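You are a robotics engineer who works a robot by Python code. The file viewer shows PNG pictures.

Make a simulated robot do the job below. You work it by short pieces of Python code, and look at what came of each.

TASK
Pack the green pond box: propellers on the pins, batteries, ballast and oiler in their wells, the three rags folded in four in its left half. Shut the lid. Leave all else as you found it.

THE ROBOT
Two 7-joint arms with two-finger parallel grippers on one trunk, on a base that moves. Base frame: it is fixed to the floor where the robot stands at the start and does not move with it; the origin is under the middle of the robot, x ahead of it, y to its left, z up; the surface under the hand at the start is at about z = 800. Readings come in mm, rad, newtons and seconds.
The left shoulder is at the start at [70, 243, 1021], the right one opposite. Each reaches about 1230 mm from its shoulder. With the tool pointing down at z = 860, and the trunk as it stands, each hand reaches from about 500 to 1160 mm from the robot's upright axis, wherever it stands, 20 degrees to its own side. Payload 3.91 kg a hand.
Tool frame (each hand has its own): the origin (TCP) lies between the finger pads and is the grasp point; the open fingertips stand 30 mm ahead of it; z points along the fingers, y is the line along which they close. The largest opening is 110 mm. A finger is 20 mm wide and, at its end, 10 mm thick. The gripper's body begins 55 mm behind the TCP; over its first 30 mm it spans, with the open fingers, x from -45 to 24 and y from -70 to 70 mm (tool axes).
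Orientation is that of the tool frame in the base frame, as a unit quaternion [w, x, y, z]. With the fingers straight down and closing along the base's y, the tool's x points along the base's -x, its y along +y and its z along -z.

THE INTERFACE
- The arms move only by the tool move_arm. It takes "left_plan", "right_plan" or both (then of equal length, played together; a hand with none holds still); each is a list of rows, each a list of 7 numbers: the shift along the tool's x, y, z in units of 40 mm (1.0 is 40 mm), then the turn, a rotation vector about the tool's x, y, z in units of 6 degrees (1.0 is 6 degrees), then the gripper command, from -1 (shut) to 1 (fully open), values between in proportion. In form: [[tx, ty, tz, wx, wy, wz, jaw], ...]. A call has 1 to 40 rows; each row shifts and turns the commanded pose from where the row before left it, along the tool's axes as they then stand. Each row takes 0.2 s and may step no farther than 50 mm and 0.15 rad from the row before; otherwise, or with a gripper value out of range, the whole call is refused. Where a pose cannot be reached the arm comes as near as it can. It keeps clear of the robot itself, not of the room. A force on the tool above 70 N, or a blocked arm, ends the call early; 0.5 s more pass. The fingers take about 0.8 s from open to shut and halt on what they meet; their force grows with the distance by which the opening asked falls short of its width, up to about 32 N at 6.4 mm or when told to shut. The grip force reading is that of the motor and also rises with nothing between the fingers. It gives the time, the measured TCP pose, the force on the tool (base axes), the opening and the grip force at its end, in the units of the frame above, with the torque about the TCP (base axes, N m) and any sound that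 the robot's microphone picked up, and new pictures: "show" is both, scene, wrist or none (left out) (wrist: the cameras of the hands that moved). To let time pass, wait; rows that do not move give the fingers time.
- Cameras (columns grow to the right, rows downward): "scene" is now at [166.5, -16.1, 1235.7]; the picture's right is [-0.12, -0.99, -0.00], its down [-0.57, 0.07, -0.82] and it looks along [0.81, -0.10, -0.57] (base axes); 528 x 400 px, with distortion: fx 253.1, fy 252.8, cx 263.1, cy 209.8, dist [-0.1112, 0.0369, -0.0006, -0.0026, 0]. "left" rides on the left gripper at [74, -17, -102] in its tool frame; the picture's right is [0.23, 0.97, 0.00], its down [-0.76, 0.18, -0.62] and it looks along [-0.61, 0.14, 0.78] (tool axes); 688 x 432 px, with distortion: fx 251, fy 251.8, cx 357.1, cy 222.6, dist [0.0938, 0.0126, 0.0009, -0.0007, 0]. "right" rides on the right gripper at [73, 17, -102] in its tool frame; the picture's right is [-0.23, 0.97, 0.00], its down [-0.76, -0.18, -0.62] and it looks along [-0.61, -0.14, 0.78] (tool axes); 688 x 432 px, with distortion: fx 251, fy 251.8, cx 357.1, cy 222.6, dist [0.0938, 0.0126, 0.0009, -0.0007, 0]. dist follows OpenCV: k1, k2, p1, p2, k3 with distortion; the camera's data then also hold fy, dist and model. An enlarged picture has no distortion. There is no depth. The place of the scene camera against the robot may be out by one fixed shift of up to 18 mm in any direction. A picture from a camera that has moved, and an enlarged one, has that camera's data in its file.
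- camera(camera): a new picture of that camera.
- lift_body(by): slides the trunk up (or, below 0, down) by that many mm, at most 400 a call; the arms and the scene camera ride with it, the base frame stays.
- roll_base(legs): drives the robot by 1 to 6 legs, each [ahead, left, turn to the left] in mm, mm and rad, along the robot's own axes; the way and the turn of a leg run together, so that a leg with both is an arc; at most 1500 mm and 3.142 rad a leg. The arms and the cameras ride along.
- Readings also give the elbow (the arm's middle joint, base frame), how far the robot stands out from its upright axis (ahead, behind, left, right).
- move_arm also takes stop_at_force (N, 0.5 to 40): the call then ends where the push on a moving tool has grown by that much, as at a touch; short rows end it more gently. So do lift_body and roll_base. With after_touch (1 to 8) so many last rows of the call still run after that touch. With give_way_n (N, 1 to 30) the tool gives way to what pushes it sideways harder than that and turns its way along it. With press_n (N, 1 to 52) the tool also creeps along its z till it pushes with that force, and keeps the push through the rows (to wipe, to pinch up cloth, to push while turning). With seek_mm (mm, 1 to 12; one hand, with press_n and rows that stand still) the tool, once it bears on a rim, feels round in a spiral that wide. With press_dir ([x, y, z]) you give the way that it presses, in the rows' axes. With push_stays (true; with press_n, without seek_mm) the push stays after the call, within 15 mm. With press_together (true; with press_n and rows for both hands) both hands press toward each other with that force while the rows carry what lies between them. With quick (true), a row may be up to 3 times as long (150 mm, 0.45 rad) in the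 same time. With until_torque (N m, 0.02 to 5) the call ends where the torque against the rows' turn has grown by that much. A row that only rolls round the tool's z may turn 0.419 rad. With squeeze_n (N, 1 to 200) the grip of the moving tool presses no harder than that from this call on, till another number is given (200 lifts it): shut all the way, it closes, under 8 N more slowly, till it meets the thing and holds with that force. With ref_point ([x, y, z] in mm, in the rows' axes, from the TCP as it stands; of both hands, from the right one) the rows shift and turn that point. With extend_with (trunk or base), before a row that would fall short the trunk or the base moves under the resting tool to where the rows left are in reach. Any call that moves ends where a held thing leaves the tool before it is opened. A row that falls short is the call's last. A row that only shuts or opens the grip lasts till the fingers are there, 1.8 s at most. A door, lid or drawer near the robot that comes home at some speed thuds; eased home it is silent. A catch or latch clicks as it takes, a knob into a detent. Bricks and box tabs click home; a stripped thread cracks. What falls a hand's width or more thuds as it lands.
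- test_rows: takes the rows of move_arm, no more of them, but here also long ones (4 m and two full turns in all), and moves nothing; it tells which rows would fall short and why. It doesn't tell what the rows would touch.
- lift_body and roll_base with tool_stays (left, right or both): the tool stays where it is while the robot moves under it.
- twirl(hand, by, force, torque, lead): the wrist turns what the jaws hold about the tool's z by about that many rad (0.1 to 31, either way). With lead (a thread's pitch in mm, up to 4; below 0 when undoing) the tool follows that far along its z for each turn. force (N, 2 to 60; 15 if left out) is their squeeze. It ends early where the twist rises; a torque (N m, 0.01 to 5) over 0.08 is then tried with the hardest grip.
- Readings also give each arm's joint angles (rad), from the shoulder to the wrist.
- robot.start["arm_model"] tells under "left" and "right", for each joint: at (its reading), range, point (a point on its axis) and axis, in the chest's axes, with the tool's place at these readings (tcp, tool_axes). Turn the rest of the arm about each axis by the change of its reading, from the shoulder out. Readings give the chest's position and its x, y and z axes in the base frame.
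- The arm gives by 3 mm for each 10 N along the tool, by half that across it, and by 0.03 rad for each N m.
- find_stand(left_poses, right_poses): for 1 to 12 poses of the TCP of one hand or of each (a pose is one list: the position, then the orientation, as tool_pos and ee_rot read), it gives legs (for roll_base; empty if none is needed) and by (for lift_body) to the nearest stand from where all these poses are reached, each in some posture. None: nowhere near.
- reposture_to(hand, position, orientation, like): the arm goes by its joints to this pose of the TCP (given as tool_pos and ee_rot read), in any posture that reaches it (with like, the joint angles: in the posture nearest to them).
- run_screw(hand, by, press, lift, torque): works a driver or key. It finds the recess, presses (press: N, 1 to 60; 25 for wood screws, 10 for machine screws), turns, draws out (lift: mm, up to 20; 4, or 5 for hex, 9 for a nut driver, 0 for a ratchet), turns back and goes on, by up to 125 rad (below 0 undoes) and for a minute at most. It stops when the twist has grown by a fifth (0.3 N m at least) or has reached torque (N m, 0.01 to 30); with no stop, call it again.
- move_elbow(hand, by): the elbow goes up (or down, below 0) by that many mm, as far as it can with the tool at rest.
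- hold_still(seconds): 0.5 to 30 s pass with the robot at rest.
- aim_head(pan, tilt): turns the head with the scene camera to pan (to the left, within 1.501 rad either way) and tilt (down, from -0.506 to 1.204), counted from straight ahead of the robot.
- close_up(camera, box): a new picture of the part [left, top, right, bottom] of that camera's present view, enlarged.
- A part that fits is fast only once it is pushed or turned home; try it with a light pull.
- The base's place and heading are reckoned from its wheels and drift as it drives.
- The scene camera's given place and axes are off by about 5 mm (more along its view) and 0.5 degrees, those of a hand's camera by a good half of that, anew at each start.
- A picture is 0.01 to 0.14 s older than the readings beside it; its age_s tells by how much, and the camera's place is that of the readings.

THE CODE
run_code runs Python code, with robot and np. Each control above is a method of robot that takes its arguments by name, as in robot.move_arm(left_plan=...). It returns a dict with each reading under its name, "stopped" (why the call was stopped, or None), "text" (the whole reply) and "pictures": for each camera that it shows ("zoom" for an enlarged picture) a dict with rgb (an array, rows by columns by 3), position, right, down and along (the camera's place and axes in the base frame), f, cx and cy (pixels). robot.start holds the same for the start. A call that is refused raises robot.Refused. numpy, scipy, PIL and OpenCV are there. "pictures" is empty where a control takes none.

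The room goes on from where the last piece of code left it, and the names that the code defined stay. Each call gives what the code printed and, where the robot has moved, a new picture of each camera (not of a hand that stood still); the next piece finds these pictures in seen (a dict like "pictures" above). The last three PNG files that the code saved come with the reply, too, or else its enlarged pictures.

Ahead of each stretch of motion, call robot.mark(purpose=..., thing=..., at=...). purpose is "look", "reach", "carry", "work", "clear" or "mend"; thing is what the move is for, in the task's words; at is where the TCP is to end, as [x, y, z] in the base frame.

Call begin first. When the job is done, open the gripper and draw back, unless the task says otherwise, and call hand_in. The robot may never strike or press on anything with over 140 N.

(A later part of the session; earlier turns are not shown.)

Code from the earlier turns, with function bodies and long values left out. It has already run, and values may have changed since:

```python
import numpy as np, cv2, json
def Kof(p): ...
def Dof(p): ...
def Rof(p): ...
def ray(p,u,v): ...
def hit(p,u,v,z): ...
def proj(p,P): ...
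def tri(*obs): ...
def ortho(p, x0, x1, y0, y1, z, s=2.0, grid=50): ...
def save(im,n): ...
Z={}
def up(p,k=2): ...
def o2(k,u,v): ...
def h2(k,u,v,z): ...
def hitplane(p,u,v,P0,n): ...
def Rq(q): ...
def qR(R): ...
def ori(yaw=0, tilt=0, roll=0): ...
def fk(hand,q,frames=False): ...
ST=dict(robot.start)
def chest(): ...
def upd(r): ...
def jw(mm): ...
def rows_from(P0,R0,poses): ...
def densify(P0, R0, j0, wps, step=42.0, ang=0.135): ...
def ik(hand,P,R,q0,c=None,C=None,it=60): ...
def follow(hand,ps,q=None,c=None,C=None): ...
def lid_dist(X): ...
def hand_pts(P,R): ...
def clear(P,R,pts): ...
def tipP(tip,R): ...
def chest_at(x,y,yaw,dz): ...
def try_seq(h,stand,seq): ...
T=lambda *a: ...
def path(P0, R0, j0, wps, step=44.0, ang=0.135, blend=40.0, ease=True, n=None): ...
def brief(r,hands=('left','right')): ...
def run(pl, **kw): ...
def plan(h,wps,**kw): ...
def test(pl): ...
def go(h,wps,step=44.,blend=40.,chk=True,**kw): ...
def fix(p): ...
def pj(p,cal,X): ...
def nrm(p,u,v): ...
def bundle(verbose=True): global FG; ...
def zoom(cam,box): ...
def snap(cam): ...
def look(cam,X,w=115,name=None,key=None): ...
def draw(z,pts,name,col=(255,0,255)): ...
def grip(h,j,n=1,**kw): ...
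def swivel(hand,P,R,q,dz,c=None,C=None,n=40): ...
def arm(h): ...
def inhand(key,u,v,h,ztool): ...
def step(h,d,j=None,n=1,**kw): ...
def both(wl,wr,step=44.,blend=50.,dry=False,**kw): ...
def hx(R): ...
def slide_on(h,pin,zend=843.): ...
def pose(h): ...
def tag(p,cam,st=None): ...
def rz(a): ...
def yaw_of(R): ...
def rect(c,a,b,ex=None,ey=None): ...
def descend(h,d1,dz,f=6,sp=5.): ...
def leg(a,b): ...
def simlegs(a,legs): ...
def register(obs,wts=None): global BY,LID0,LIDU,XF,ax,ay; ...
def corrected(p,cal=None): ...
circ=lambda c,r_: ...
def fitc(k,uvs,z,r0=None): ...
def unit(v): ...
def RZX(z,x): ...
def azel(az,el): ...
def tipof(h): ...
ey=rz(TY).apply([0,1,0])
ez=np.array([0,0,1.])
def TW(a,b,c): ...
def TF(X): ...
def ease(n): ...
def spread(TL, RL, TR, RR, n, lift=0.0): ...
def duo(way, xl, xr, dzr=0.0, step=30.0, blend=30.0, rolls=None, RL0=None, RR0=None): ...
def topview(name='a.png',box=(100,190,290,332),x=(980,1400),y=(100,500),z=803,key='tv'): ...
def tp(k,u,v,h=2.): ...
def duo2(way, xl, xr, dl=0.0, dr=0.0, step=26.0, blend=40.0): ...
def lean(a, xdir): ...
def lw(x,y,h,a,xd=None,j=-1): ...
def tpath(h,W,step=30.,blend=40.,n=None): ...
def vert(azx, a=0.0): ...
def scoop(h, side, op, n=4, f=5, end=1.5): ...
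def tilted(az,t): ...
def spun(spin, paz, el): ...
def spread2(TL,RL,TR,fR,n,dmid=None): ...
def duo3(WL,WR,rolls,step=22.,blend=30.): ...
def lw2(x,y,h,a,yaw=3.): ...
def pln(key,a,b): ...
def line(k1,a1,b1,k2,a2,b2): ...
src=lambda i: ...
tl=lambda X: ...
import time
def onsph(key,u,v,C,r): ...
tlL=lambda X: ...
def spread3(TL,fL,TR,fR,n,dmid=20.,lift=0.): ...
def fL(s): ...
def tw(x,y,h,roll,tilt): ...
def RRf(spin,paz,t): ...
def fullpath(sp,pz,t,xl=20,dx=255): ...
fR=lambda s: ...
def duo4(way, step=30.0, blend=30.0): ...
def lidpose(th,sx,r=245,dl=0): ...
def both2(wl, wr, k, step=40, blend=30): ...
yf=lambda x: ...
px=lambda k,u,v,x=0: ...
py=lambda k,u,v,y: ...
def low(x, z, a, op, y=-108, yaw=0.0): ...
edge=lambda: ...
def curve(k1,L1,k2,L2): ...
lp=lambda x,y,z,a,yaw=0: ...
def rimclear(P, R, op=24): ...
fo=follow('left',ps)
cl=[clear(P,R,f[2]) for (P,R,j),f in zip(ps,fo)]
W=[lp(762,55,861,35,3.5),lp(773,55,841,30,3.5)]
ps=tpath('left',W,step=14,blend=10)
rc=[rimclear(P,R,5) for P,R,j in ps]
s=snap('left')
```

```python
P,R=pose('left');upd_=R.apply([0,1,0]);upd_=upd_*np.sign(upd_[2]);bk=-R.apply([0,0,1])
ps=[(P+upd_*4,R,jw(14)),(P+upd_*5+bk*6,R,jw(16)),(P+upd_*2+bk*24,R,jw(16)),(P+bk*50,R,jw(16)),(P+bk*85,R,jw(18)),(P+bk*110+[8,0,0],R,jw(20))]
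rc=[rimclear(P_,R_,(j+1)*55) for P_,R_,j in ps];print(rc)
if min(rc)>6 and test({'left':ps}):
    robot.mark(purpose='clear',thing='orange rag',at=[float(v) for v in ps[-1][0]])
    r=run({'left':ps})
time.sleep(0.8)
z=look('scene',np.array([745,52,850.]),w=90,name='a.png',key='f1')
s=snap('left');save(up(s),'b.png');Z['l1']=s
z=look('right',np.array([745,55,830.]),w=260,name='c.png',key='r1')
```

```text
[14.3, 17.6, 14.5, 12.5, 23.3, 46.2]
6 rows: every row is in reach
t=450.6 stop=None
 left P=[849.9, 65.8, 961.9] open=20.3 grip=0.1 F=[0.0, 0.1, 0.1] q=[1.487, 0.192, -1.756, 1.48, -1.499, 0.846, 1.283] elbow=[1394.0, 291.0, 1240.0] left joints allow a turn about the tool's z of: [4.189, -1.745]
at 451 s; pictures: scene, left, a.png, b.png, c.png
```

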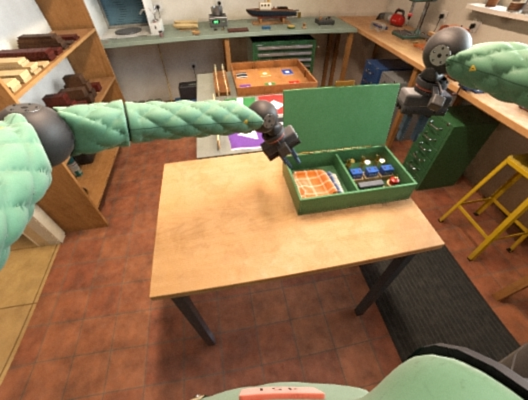

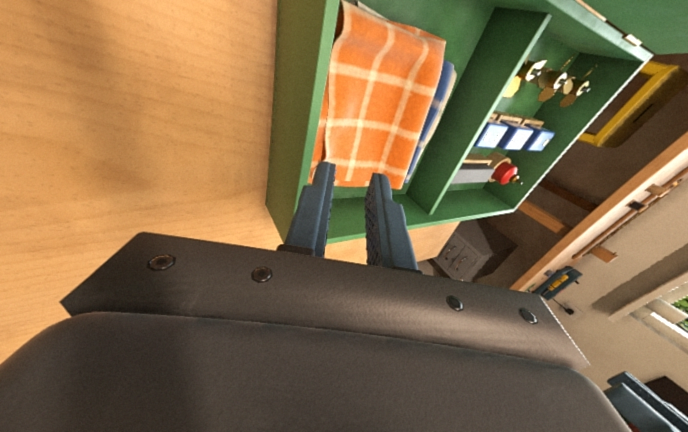

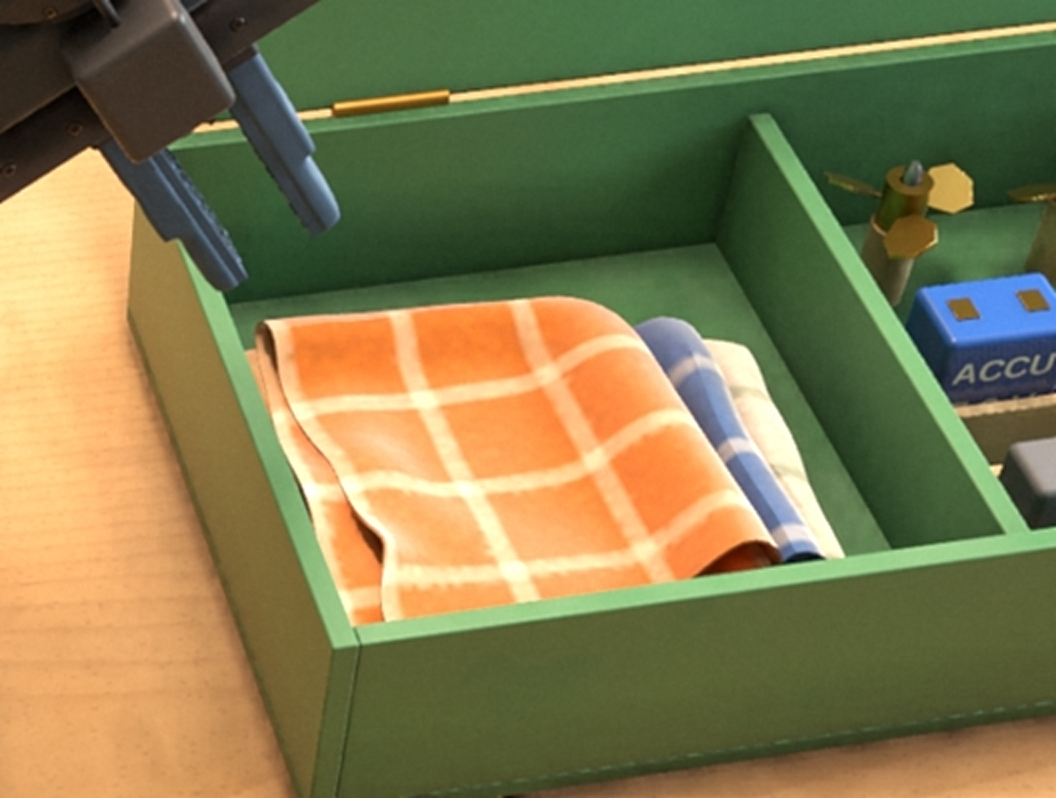

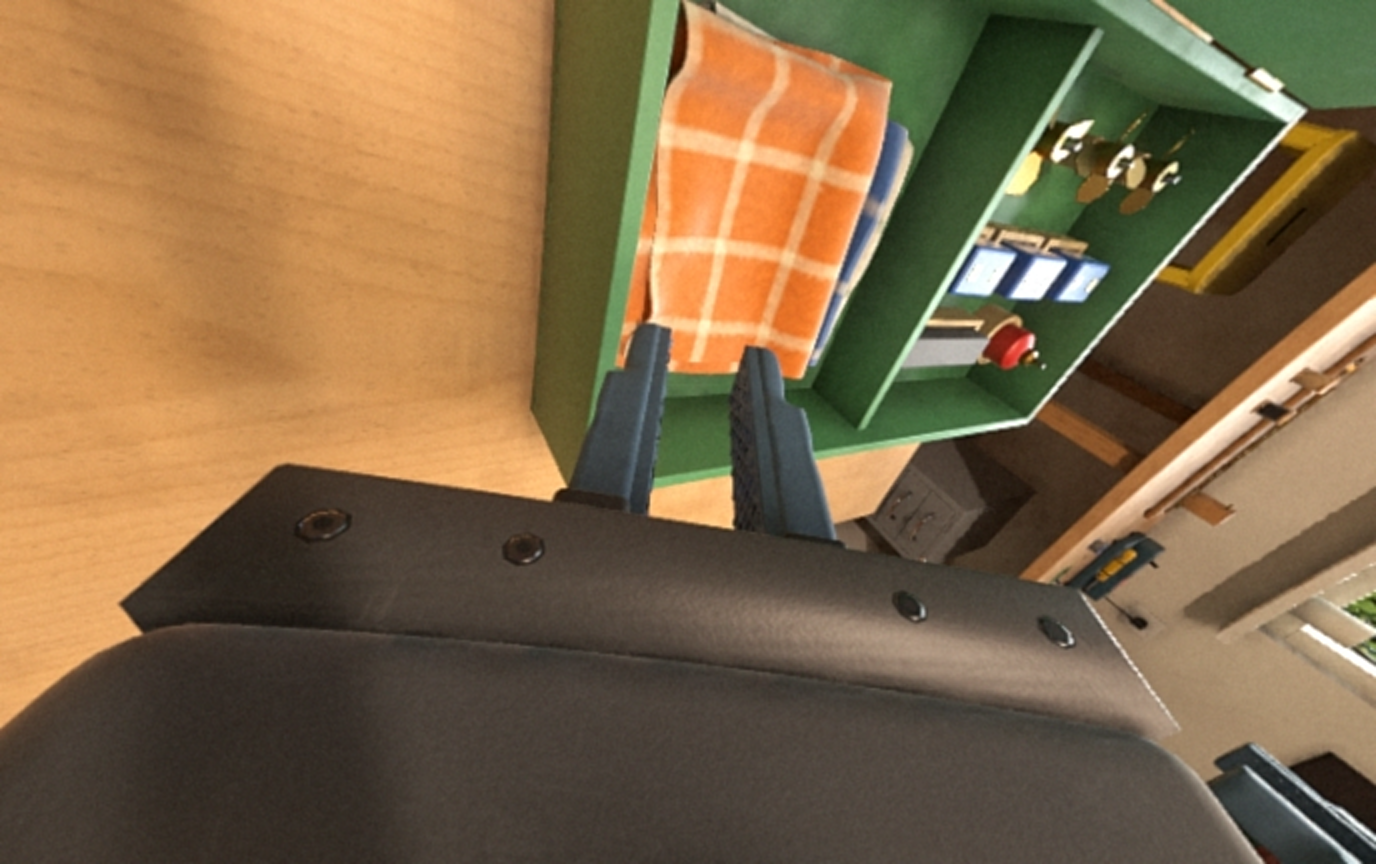

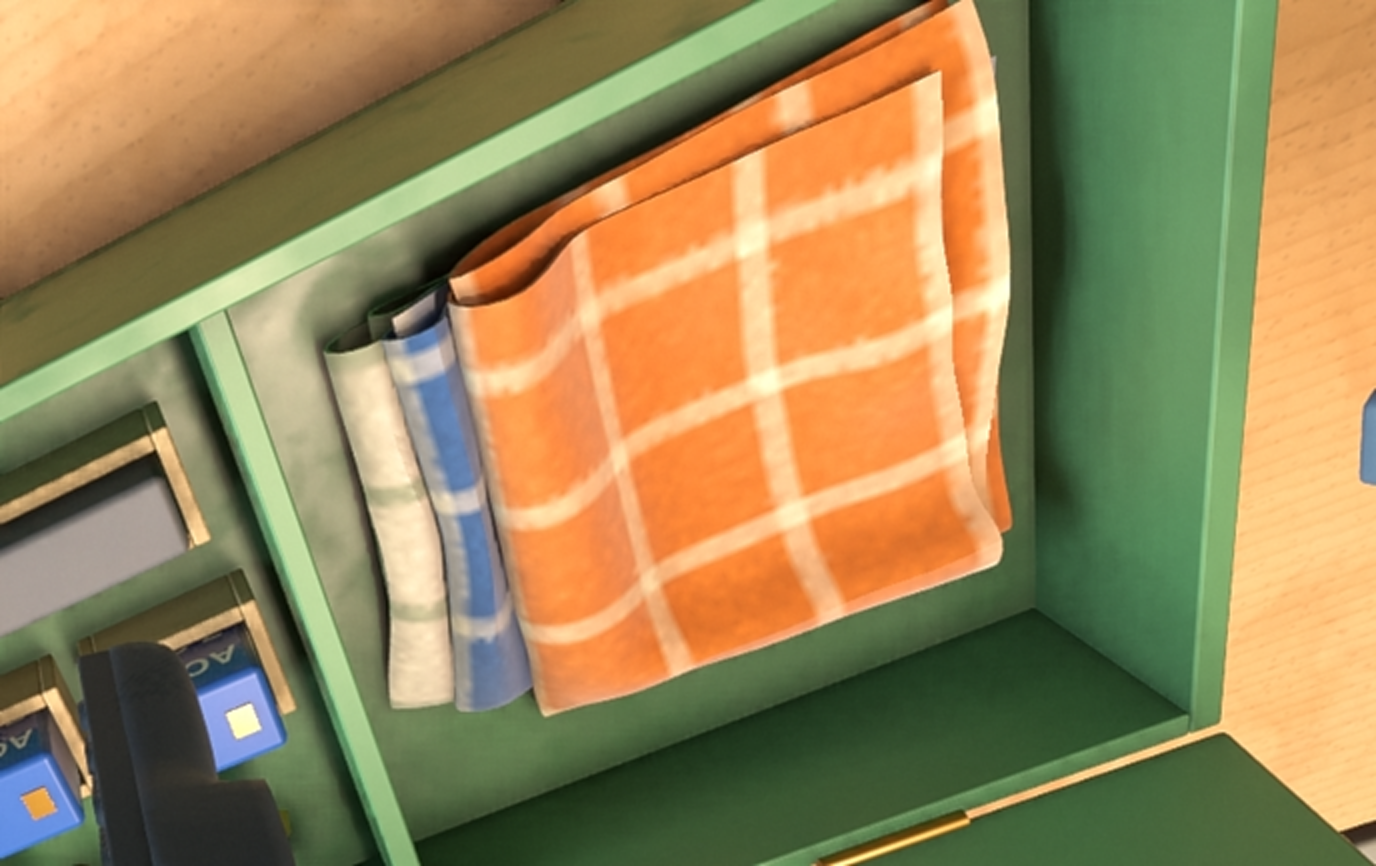

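```python
for a,b in[((545,372),(650,583)),((595,458),(618,458)),((648,550),(588,318)),((425,398),(793,515)),((468,488),(762,383)),((268,322),(1000,545))]:
    X,e=T(('f1',*a),('r1',*b));print(np.round(X,1),e)
z=look('right',np.array([805,128,825.]),w=90,name='a.png',key='r2')
z=look('scene',np.array([520,40,850.]),w=80,name='b.png',key='f2')
z=look('left',np.array([520,40,850.]),w=150,name='c.png',key='l2')
```

```text
[721.6  13.1 826.7] [1.0, 1.0]
[716.6  56.9 827.5] [1.0, 1.0]
[712.2 100.8 829. ] [0.2, 0.2]
[763.7  17.7 824.3] [0.6, 0.6]
[758.6  59.8 821.5] [1.2, 1.2]
[813.   -7.2 840.1] [1.8, 1.8]
at 451 s; pictures: a.png, b.png, c.png
```

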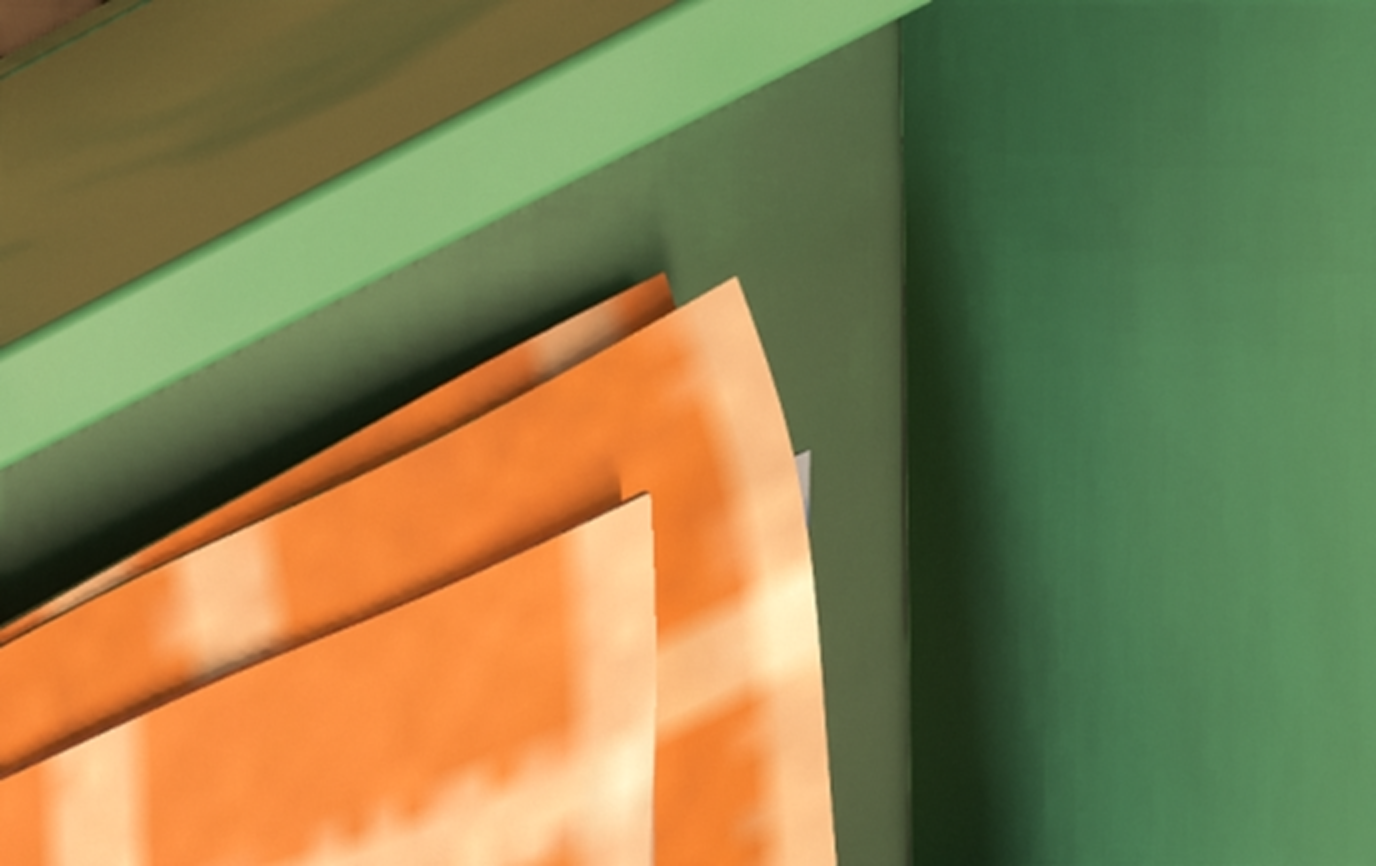

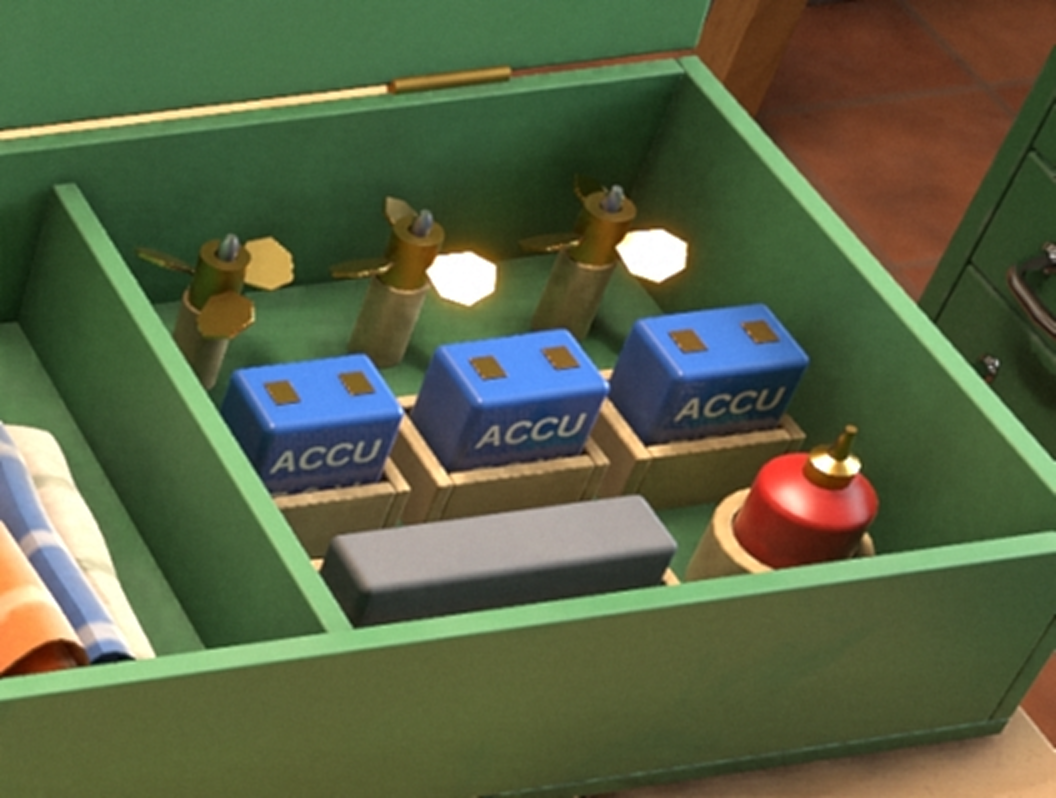

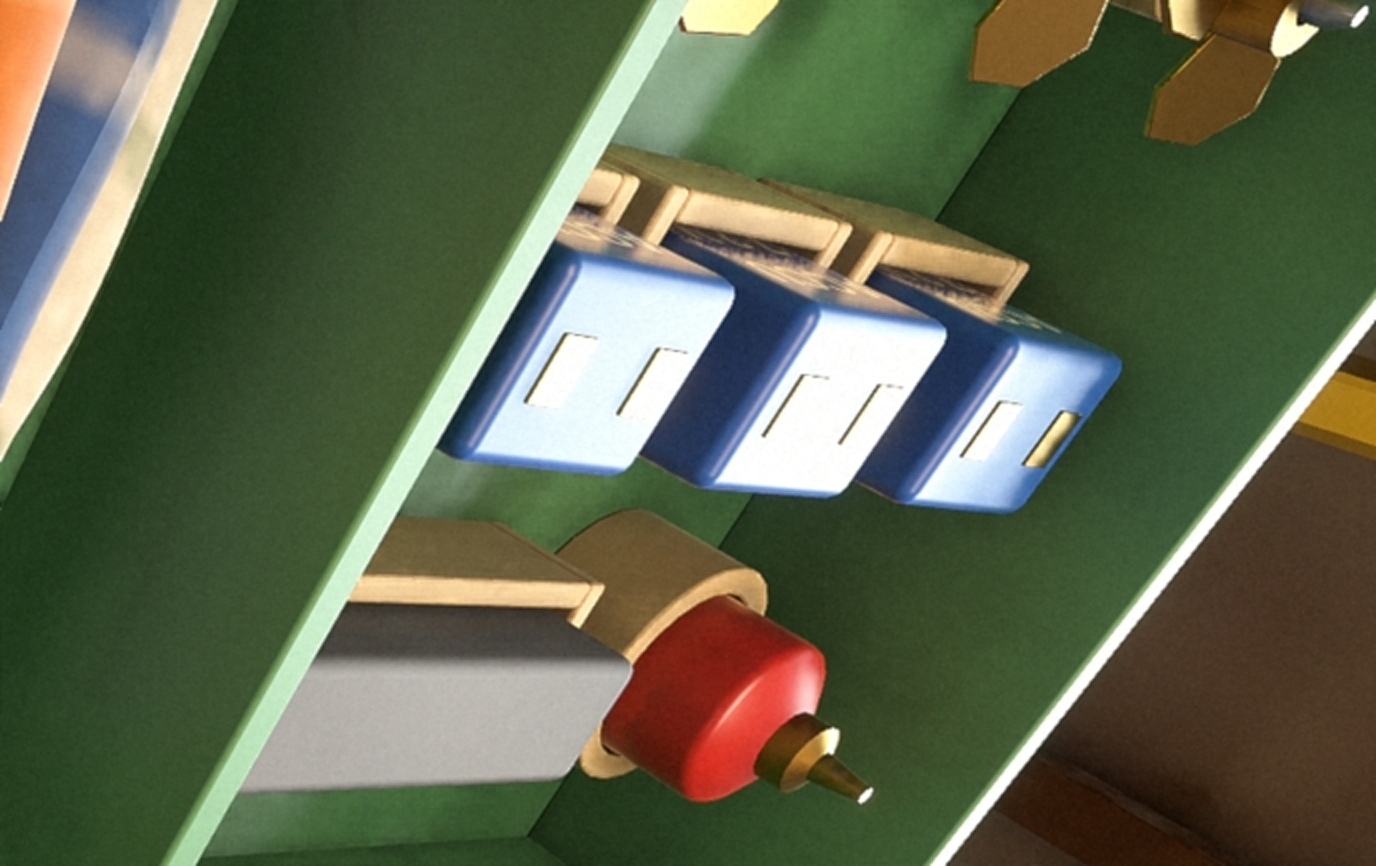

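```python
print('oiler tip',T(('f2',851,428),('l2',866,796)))
z=look('right',np.array([765,-66,882.]),w=90,name='a.png',key='hr1')
z=look('scene',np.array([765,-66,882.]),w=44,name='b.png',key='hs1')
z=look('right',np.array([490,-85,882.]),w=70,name='c.png',key='hr2')
z=look('scene',np.array([490,-85,882.]),w=44,key='hs2')
```

```text
oiler tip (array([446. ,  88.4, 877.2]), [1.2, 1.2])
at 451 s; pictures: a.png, b.png, c.png
```

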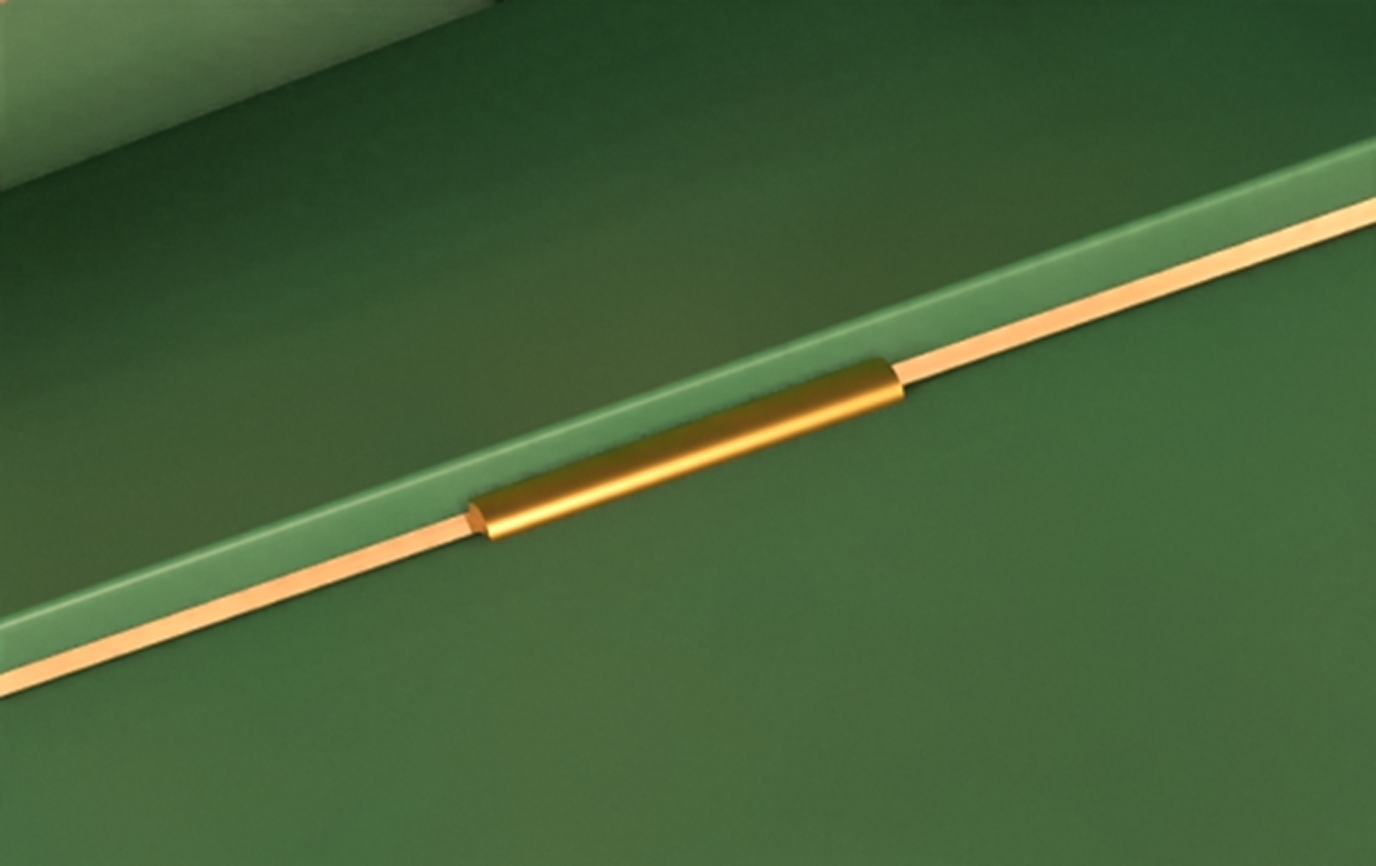

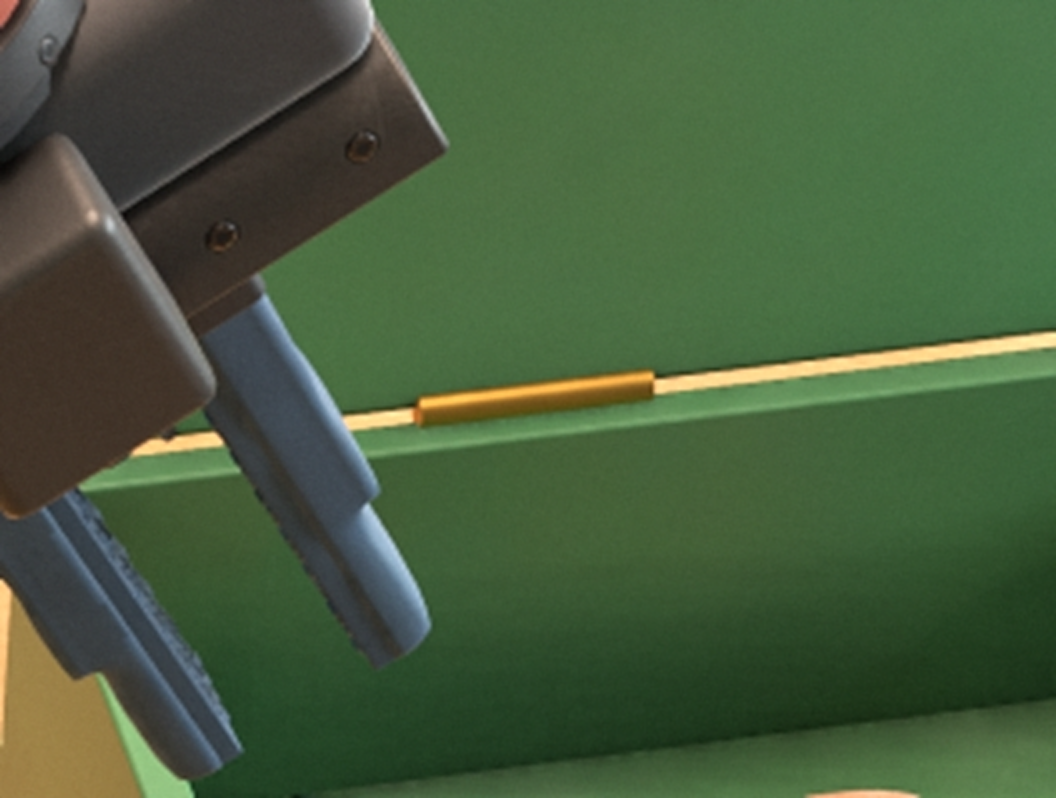

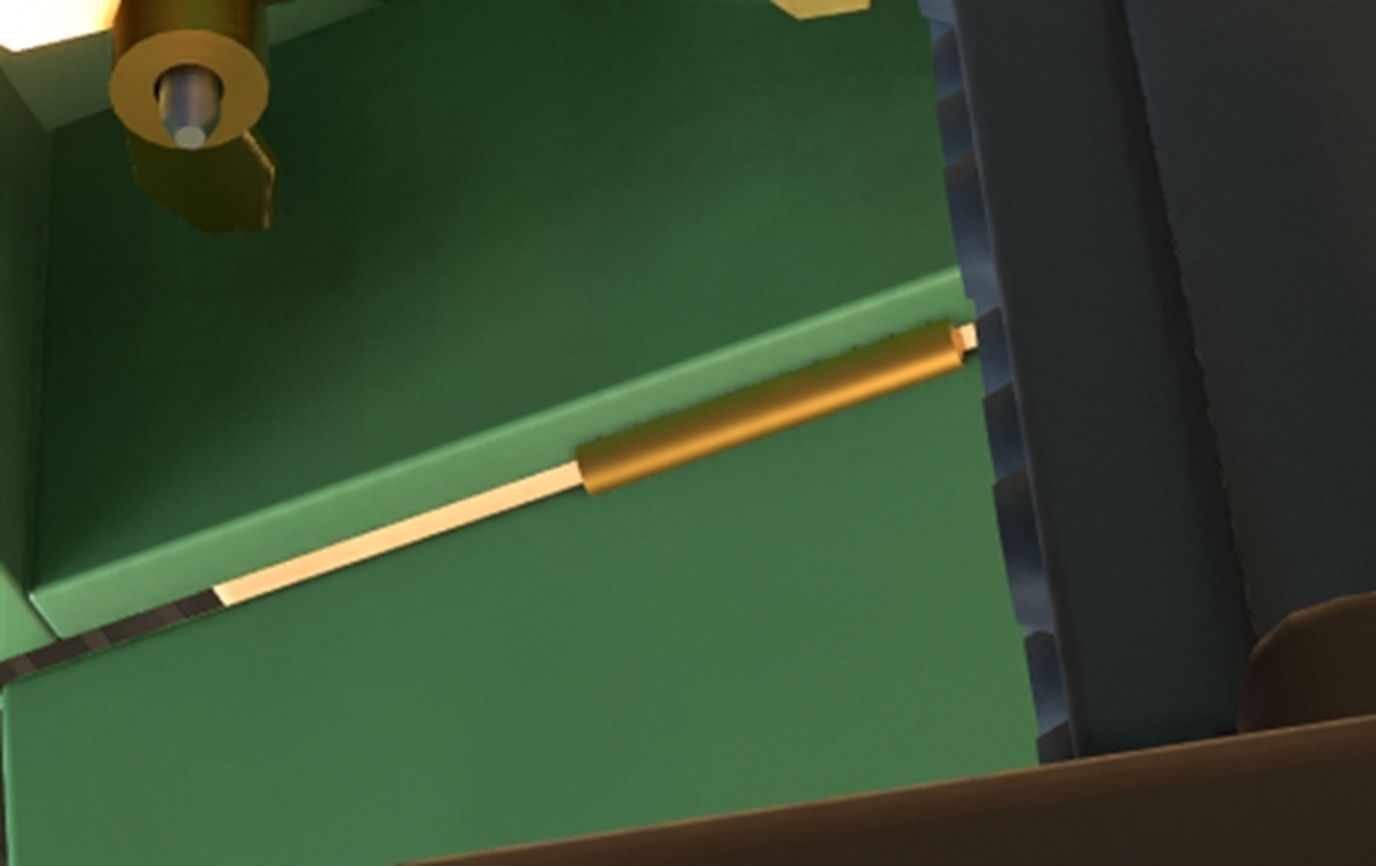

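```python
H=[T(('hr1',895,378),('hs1',419,411)),T(('hr1',477,520),('hs1',652,385)),T(('hr2',958,342),('f2',390,88)),T(('hr2',585,470),('f2',509,74))]
for X,e in H: print(np.round(X,1),e)
HP=np.array([h[0] for h in H]);HC=HP.mean(0);hx=unit((HP[:2].mean(0)-HP[2:].mean(0))*[1,1,0]);hy=np.cross(ez,hx);print(HC,np.degrees(np.arctan2(hx[1],hx[0])))
# lid's corners: in the planes of its two ends
for uv,s in[((162,176),1),((794,124),-1)]:
    for L in(219,):
        X=hitplane(*o2('box1',*uv),HC+hx*L*s,hx);d=X-HC;print(np.round(X),round(np.hypot(d@hy,d[2]),1),round(np.degrees(np.arctan2(d[2],d@hy)),1))
for th in(98,100,102):
    n=np.cross(hx,hy*np.cos(np.radians(th))+ez*np.sin(np.radians(th)))
    out=[hitplane(*o2('tab1',*uv),HC,n)-HC for uv in[(328,352),(738,320),(315,470),(720,435)]]
    print(th,[(round(d@hx,1),round(np.hypot(d@hy,d[2]),1)) for d in out])
print('box front',[round((X-HC)@hy,1) for X in(np.array([836,178,880]),np.array([397,150,880]))])
```

```text
[782.8 -65.6 882.2] [0.4, 0.4]
[742.6 -68.7 881.5] [0.4, 0.4]
[517.9 -87.2 878.2] [0.5, 0.5]
[478.  -87.7 880. ] [0.3, 0.3]
[630.3 -77.3 880.5] 4.389236907102049
[ 852. -109. 1116.] 240.3 101.6
[ 415. -135. 1116.] 239.4 99.9
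98 [(np.float64(39.5), np.float64(260.6)), (np.float64(-28.4), np.float64(260.1)), (np.float64(38.6), np.float64(243.7)), (np.float64(-29.3), np.float64(243.6))]
100 [(np.float64(35.1), np.float64(258.4)), (np.float64(-33.5), np.float64(257.9)), (np.float64(34.5), np.float64(241.5)), (np.float64(-34.1), np.float64(241.3))]
102 [(np.float64(30.8), np.float64(256.5)), (np.float64(-38.5), np.float64(256.0)), (np.float64(30.4), np.float64(239.6)), (np.float64(-38.8), np.float64(239.4))]
box front [np.float64(238.8), np.float64(244.5)]
at 451 s; pictures: none, as the robot has not moved
```

```python
hx=unit(np.array([np.cos(np.radians(3.9)),np.sin(np.radians(3.9)),0]));hy=np.cross(ez,hx)
uu=lambda a: hy*np.cos(np.radians(a))+ez*np.sin(np.radians(a))
def fork(th,dl,op=13.,r=251.5,nn=3.5,back=0.):
    R=RZX(-uu(th+dl),hx);C=HC+uu(th)*r+uu(th+90)*nn
    return (C-uu(th+dl)*(6.5-back),R,jw(op))
pre=fork(100,-10,26,back=38)
wr=[(np.array([590,80,1165.]),vert(45),jw(28)),pre]
wl=[(np.array([930,110,1000.]),lean(22,-ey),jw(40)),(np.array([1100,250,1040.]),lean(10,-ey),jw(70))]
n=max(len(tpath('right',wr,step=36,blend=60)),len(tpath('left',wl,step=36,blend=60)))
pl={'right':tpath('right',wr,step=36,blend=60,n=n),'left':tpath('left',wl,step=36,blend=60,n=n)}
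fo=follow('right',pl['right']);cl=[clear(P,R,f[2]) for (P,R,j),f in zip(pl['right'],fo)];print(min(map(min,cl)))
td=[round(float(lid_dist(P+R.apply([0,0,30]))[0])) for P,R,j in pl['right']];print(td)
dlf=lambda th: np.interp(th,[0,40,100],[27,14,-10])
arc=[fork(th,dlf(th)) for th in np.arange(100,-1,-5.)];arc=[(tipP(t,R),R,j) for t,R,j in arc]
f=follow('right',pl['right']+arc);print(np.round([a[0] for a in f[-21::4]],2),max(a[1] for a in f),round(hand_pts(*arc[-1][:2])[:,2].min()))
ok=test({'right':pl['right']+arc})
if ok and min(map(min,cl))>30 and min(td)>25 and test(pl):
    robot.mark(purpose='reach',thing='lid of the pond box',at=[float(v) for v in arc[0][0]])
    r=run(pl)
    z=look('right',HC+uu(100)*250,w=260,name='a.png',key='tr1')
    z=look('scene',HC+uu(100)*265,w=50,name='b.png',key='ts1')
```

```text
126
[290, 270, 250, 229, 207, 180, 148, 117, 87, 60, 42, 41]
[[ 1.5  0.8 -1.3  1.1 -1.7  1.7 -1.2]
 [ 1.4  1.  -1.2  1.6 -1.8  1.6 -1.1]
 [ 1.3  1.2 -1.2  1.9 -1.9  1.3 -0.9]
 [ 1.2  1.4 -1.3  2.1 -2.1  1.1 -0.7]
 [ 1.   1.5 -1.4  2.2 -2.7  0.8 -0.3]
 [-0.3  0.8  0.1  2.2 -2.9  0.8 -1. ]] 0.0001175200820480978 857
33 rows: every row is in reach
12 rows: every row is in reach
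t=454.0 stop=None
 right P=[633.6, -125.3, 1189.5] open=25.7 grip=0.0 F=[0.3, -0.2, 0.6] q=[1.52, 0.803, -1.271, 1.162, -1.719, 1.792, -1.215] elbow=[470.0, 350.0, 1283.0]
 left P=[1106.7, 251.3, 1070.5] open=68.2 grip=0.1 F=[-0.2, -0.1, -0.1] q=[1.785, 0.634, -1.869, 2.128, -1.496, 1.159, 1.44] elbow=[1611.0, 396.0, 1379.0] left joints allow a turn about the tool's z of: [4.363, -1.571] right joints allow a turn about the tool's z of: [4.189, -1.745]
at 454 s; pictures: scene, right, left, a.png, b.png
```

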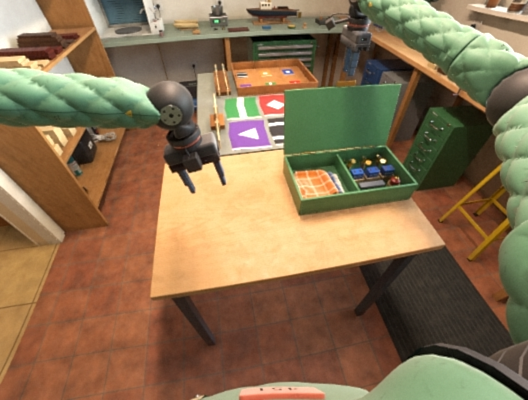

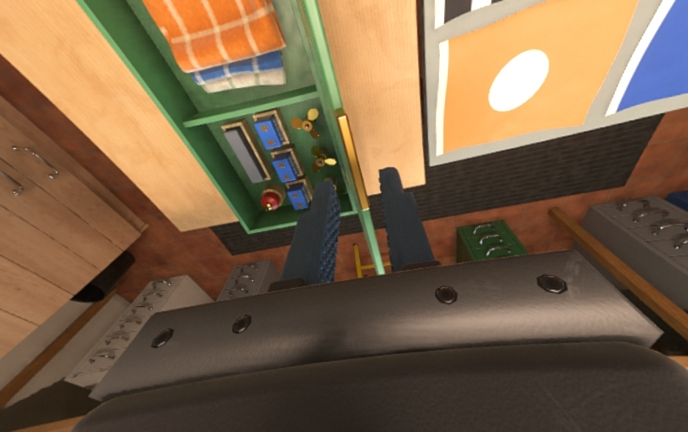

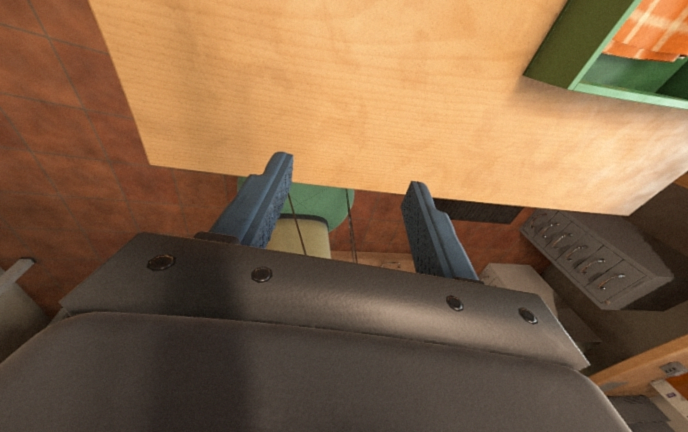

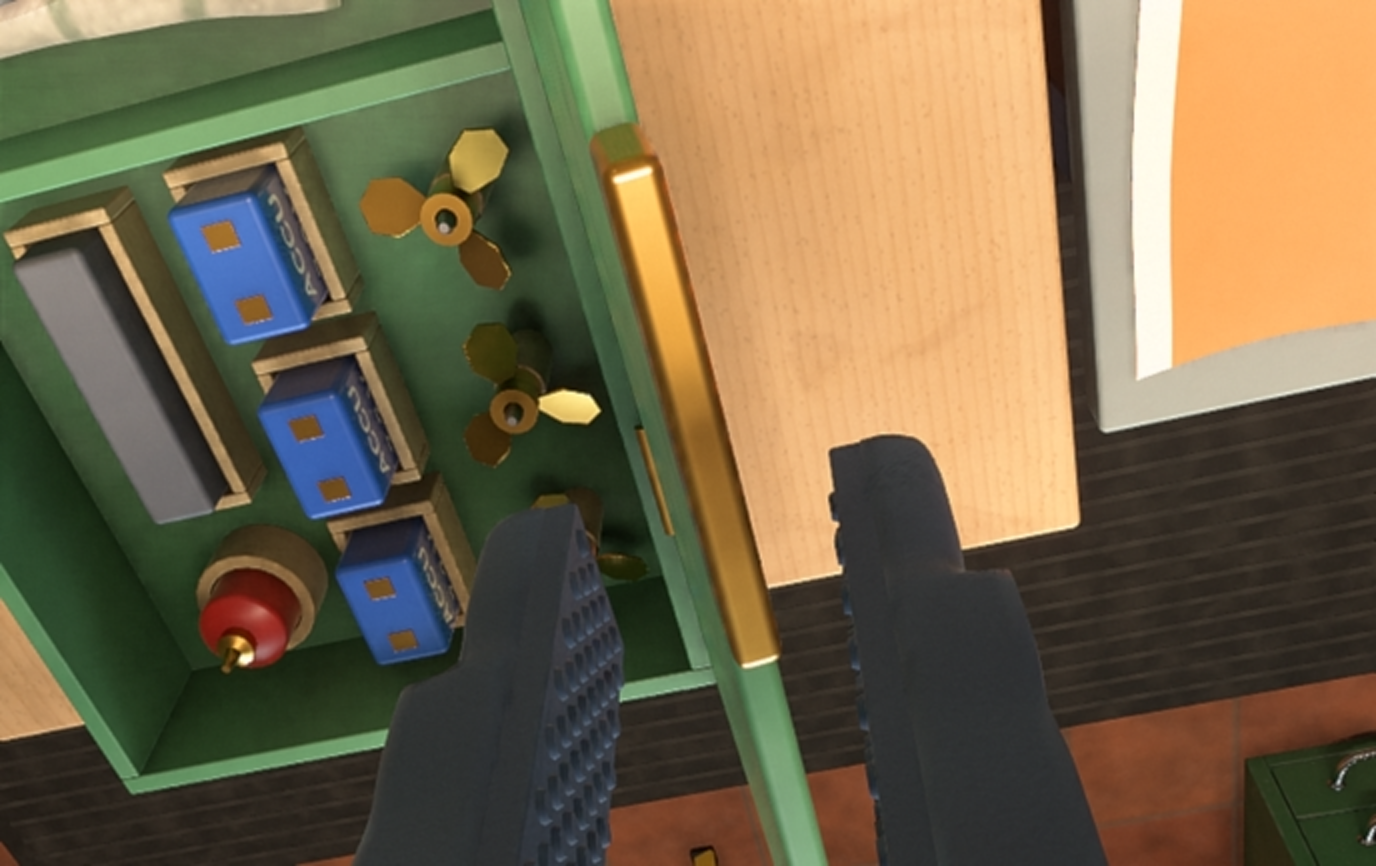

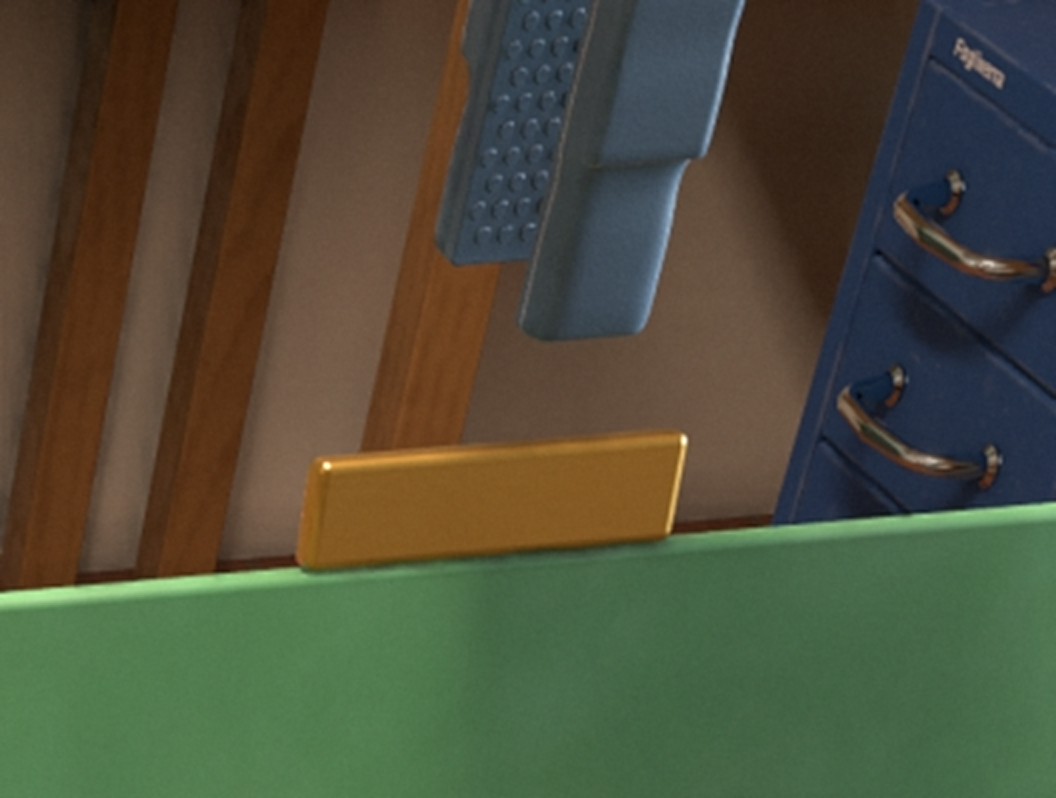

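```python
lidc=lambda X,th=100:np.round([(X-HC)@hx,(X-HC)@uu(th),(X-HC)@uu(th+90)],1)
for a,b in[((612,175),(324,462)),((745,667),(686,434)),((594,143),(312,570)),((657,162),(311,459))]:
    X,e=T(('tr1',*a),('ts1',*b));print(np.round(X,1),e,lidc(X))
print(lidc(tipof('right')))
```

```text
[ 668.4 -119.  1135.5] [0.7, 0.7] [ 35.1 258.9  -0.7]
[ 600.7 -123.2 1135.4] [0.4, 0.4] [-32.7 258.6  -1.2]
[ 667.6 -115.7 1118.4] [0.7, 0.7] [ 34.6 241.4  -1.1]
[ 668.7 -124.  1134.2] [0.8, 0.8] [ 35.1 258.4   4.4]
[  0.  283.1  -1.4]
at 454 s; pictures: none, as the robot has not moved
```

```python
fk_=lambda th,back=0.,op=None: (lambda t,R,j:(tipP(t,R),R,j))(*fork(th,dlf(th),op if op else (13 if th>45 else 16),r=250.5,nn=3.,back=back))
ps=[fk_(99.8,26,22),fk_(99.8,12,18),fk_(99.8,3,13),fk_(99.8,0,13)]
ths=[98.5,96,92,87,81,74,67,60,53,46,39,32,26,20.5,16,12.5,10,8.5]
robot.mark(purpose='reach',thing='lid of the pond box',at=[float(v) for v in ps[-1][0]])
ok=test({'right':ps+[fk_(t) for t in ths]})
if ok:
    r=run({'right':ps})
    z=look('right',HC+uu(100)*250,w=200,name='a.png',key='tr1')
    if np.linalg.norm(ST['right_ft_force'])<4:
        robot.mark(purpose='work',thing='lid of the pond box',at=[float(v) for v in fk_(0)[0]])
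        r=run({'right':[fk_(t) for t in ths]});print(r['text'][-300:])
        z=look('right',tipof('right'),w=240,name='b.png',key='tr2')
        z=look('scene',np.array([620,100,880.]),w=170,name='c.png',key='ts1')
```

```text
22 rows: every row is in reach
t=455.2 stop=None
 right P=[632.7, -121.5, 1149.8] open=13.3 grip=0.0 F=[0.2, -0.4, 0.5] q=[1.475, 0.819, -1.274, 1.189, -1.724, 1.742, -1.213] elbow=[463.0, 356.0, 1265.0] right joints allow a turn about the tool's z of: [4.189, -1.745]
t=462.5 stop=None
 right P=[612.1, 188.5, 933.3] open=17.2 grip=1.1 F=[-0.5, 1.2, -1.4] q=[-0.215, 0.691, 0.169, 2.217, -2.691, 0.993, -1.216] elbow=[448.0, 803.0, 881.0] right joints allow a turn about the tool's z of: [2.269, -2.443]
2.443]
trunk travel left (down, up): [-737.0, 203.0]
robot x, y, heading: [1040.4, 867.7, -1.49]
stands out: [720.0, 270.0, 620.0, 690.0]
chest position: [1034.5, 860.3, 1291.5]
chest axes: [[0.0816, -0.9966, -0.0068], [0.9967, 0.0816, 0.0018], [-0.0012, -0.0069, 1.0]]
head pan, tilt: [-0.201, 0.85]
at 463 s; pictures: scene, right, a.png, b.png, c.png
```

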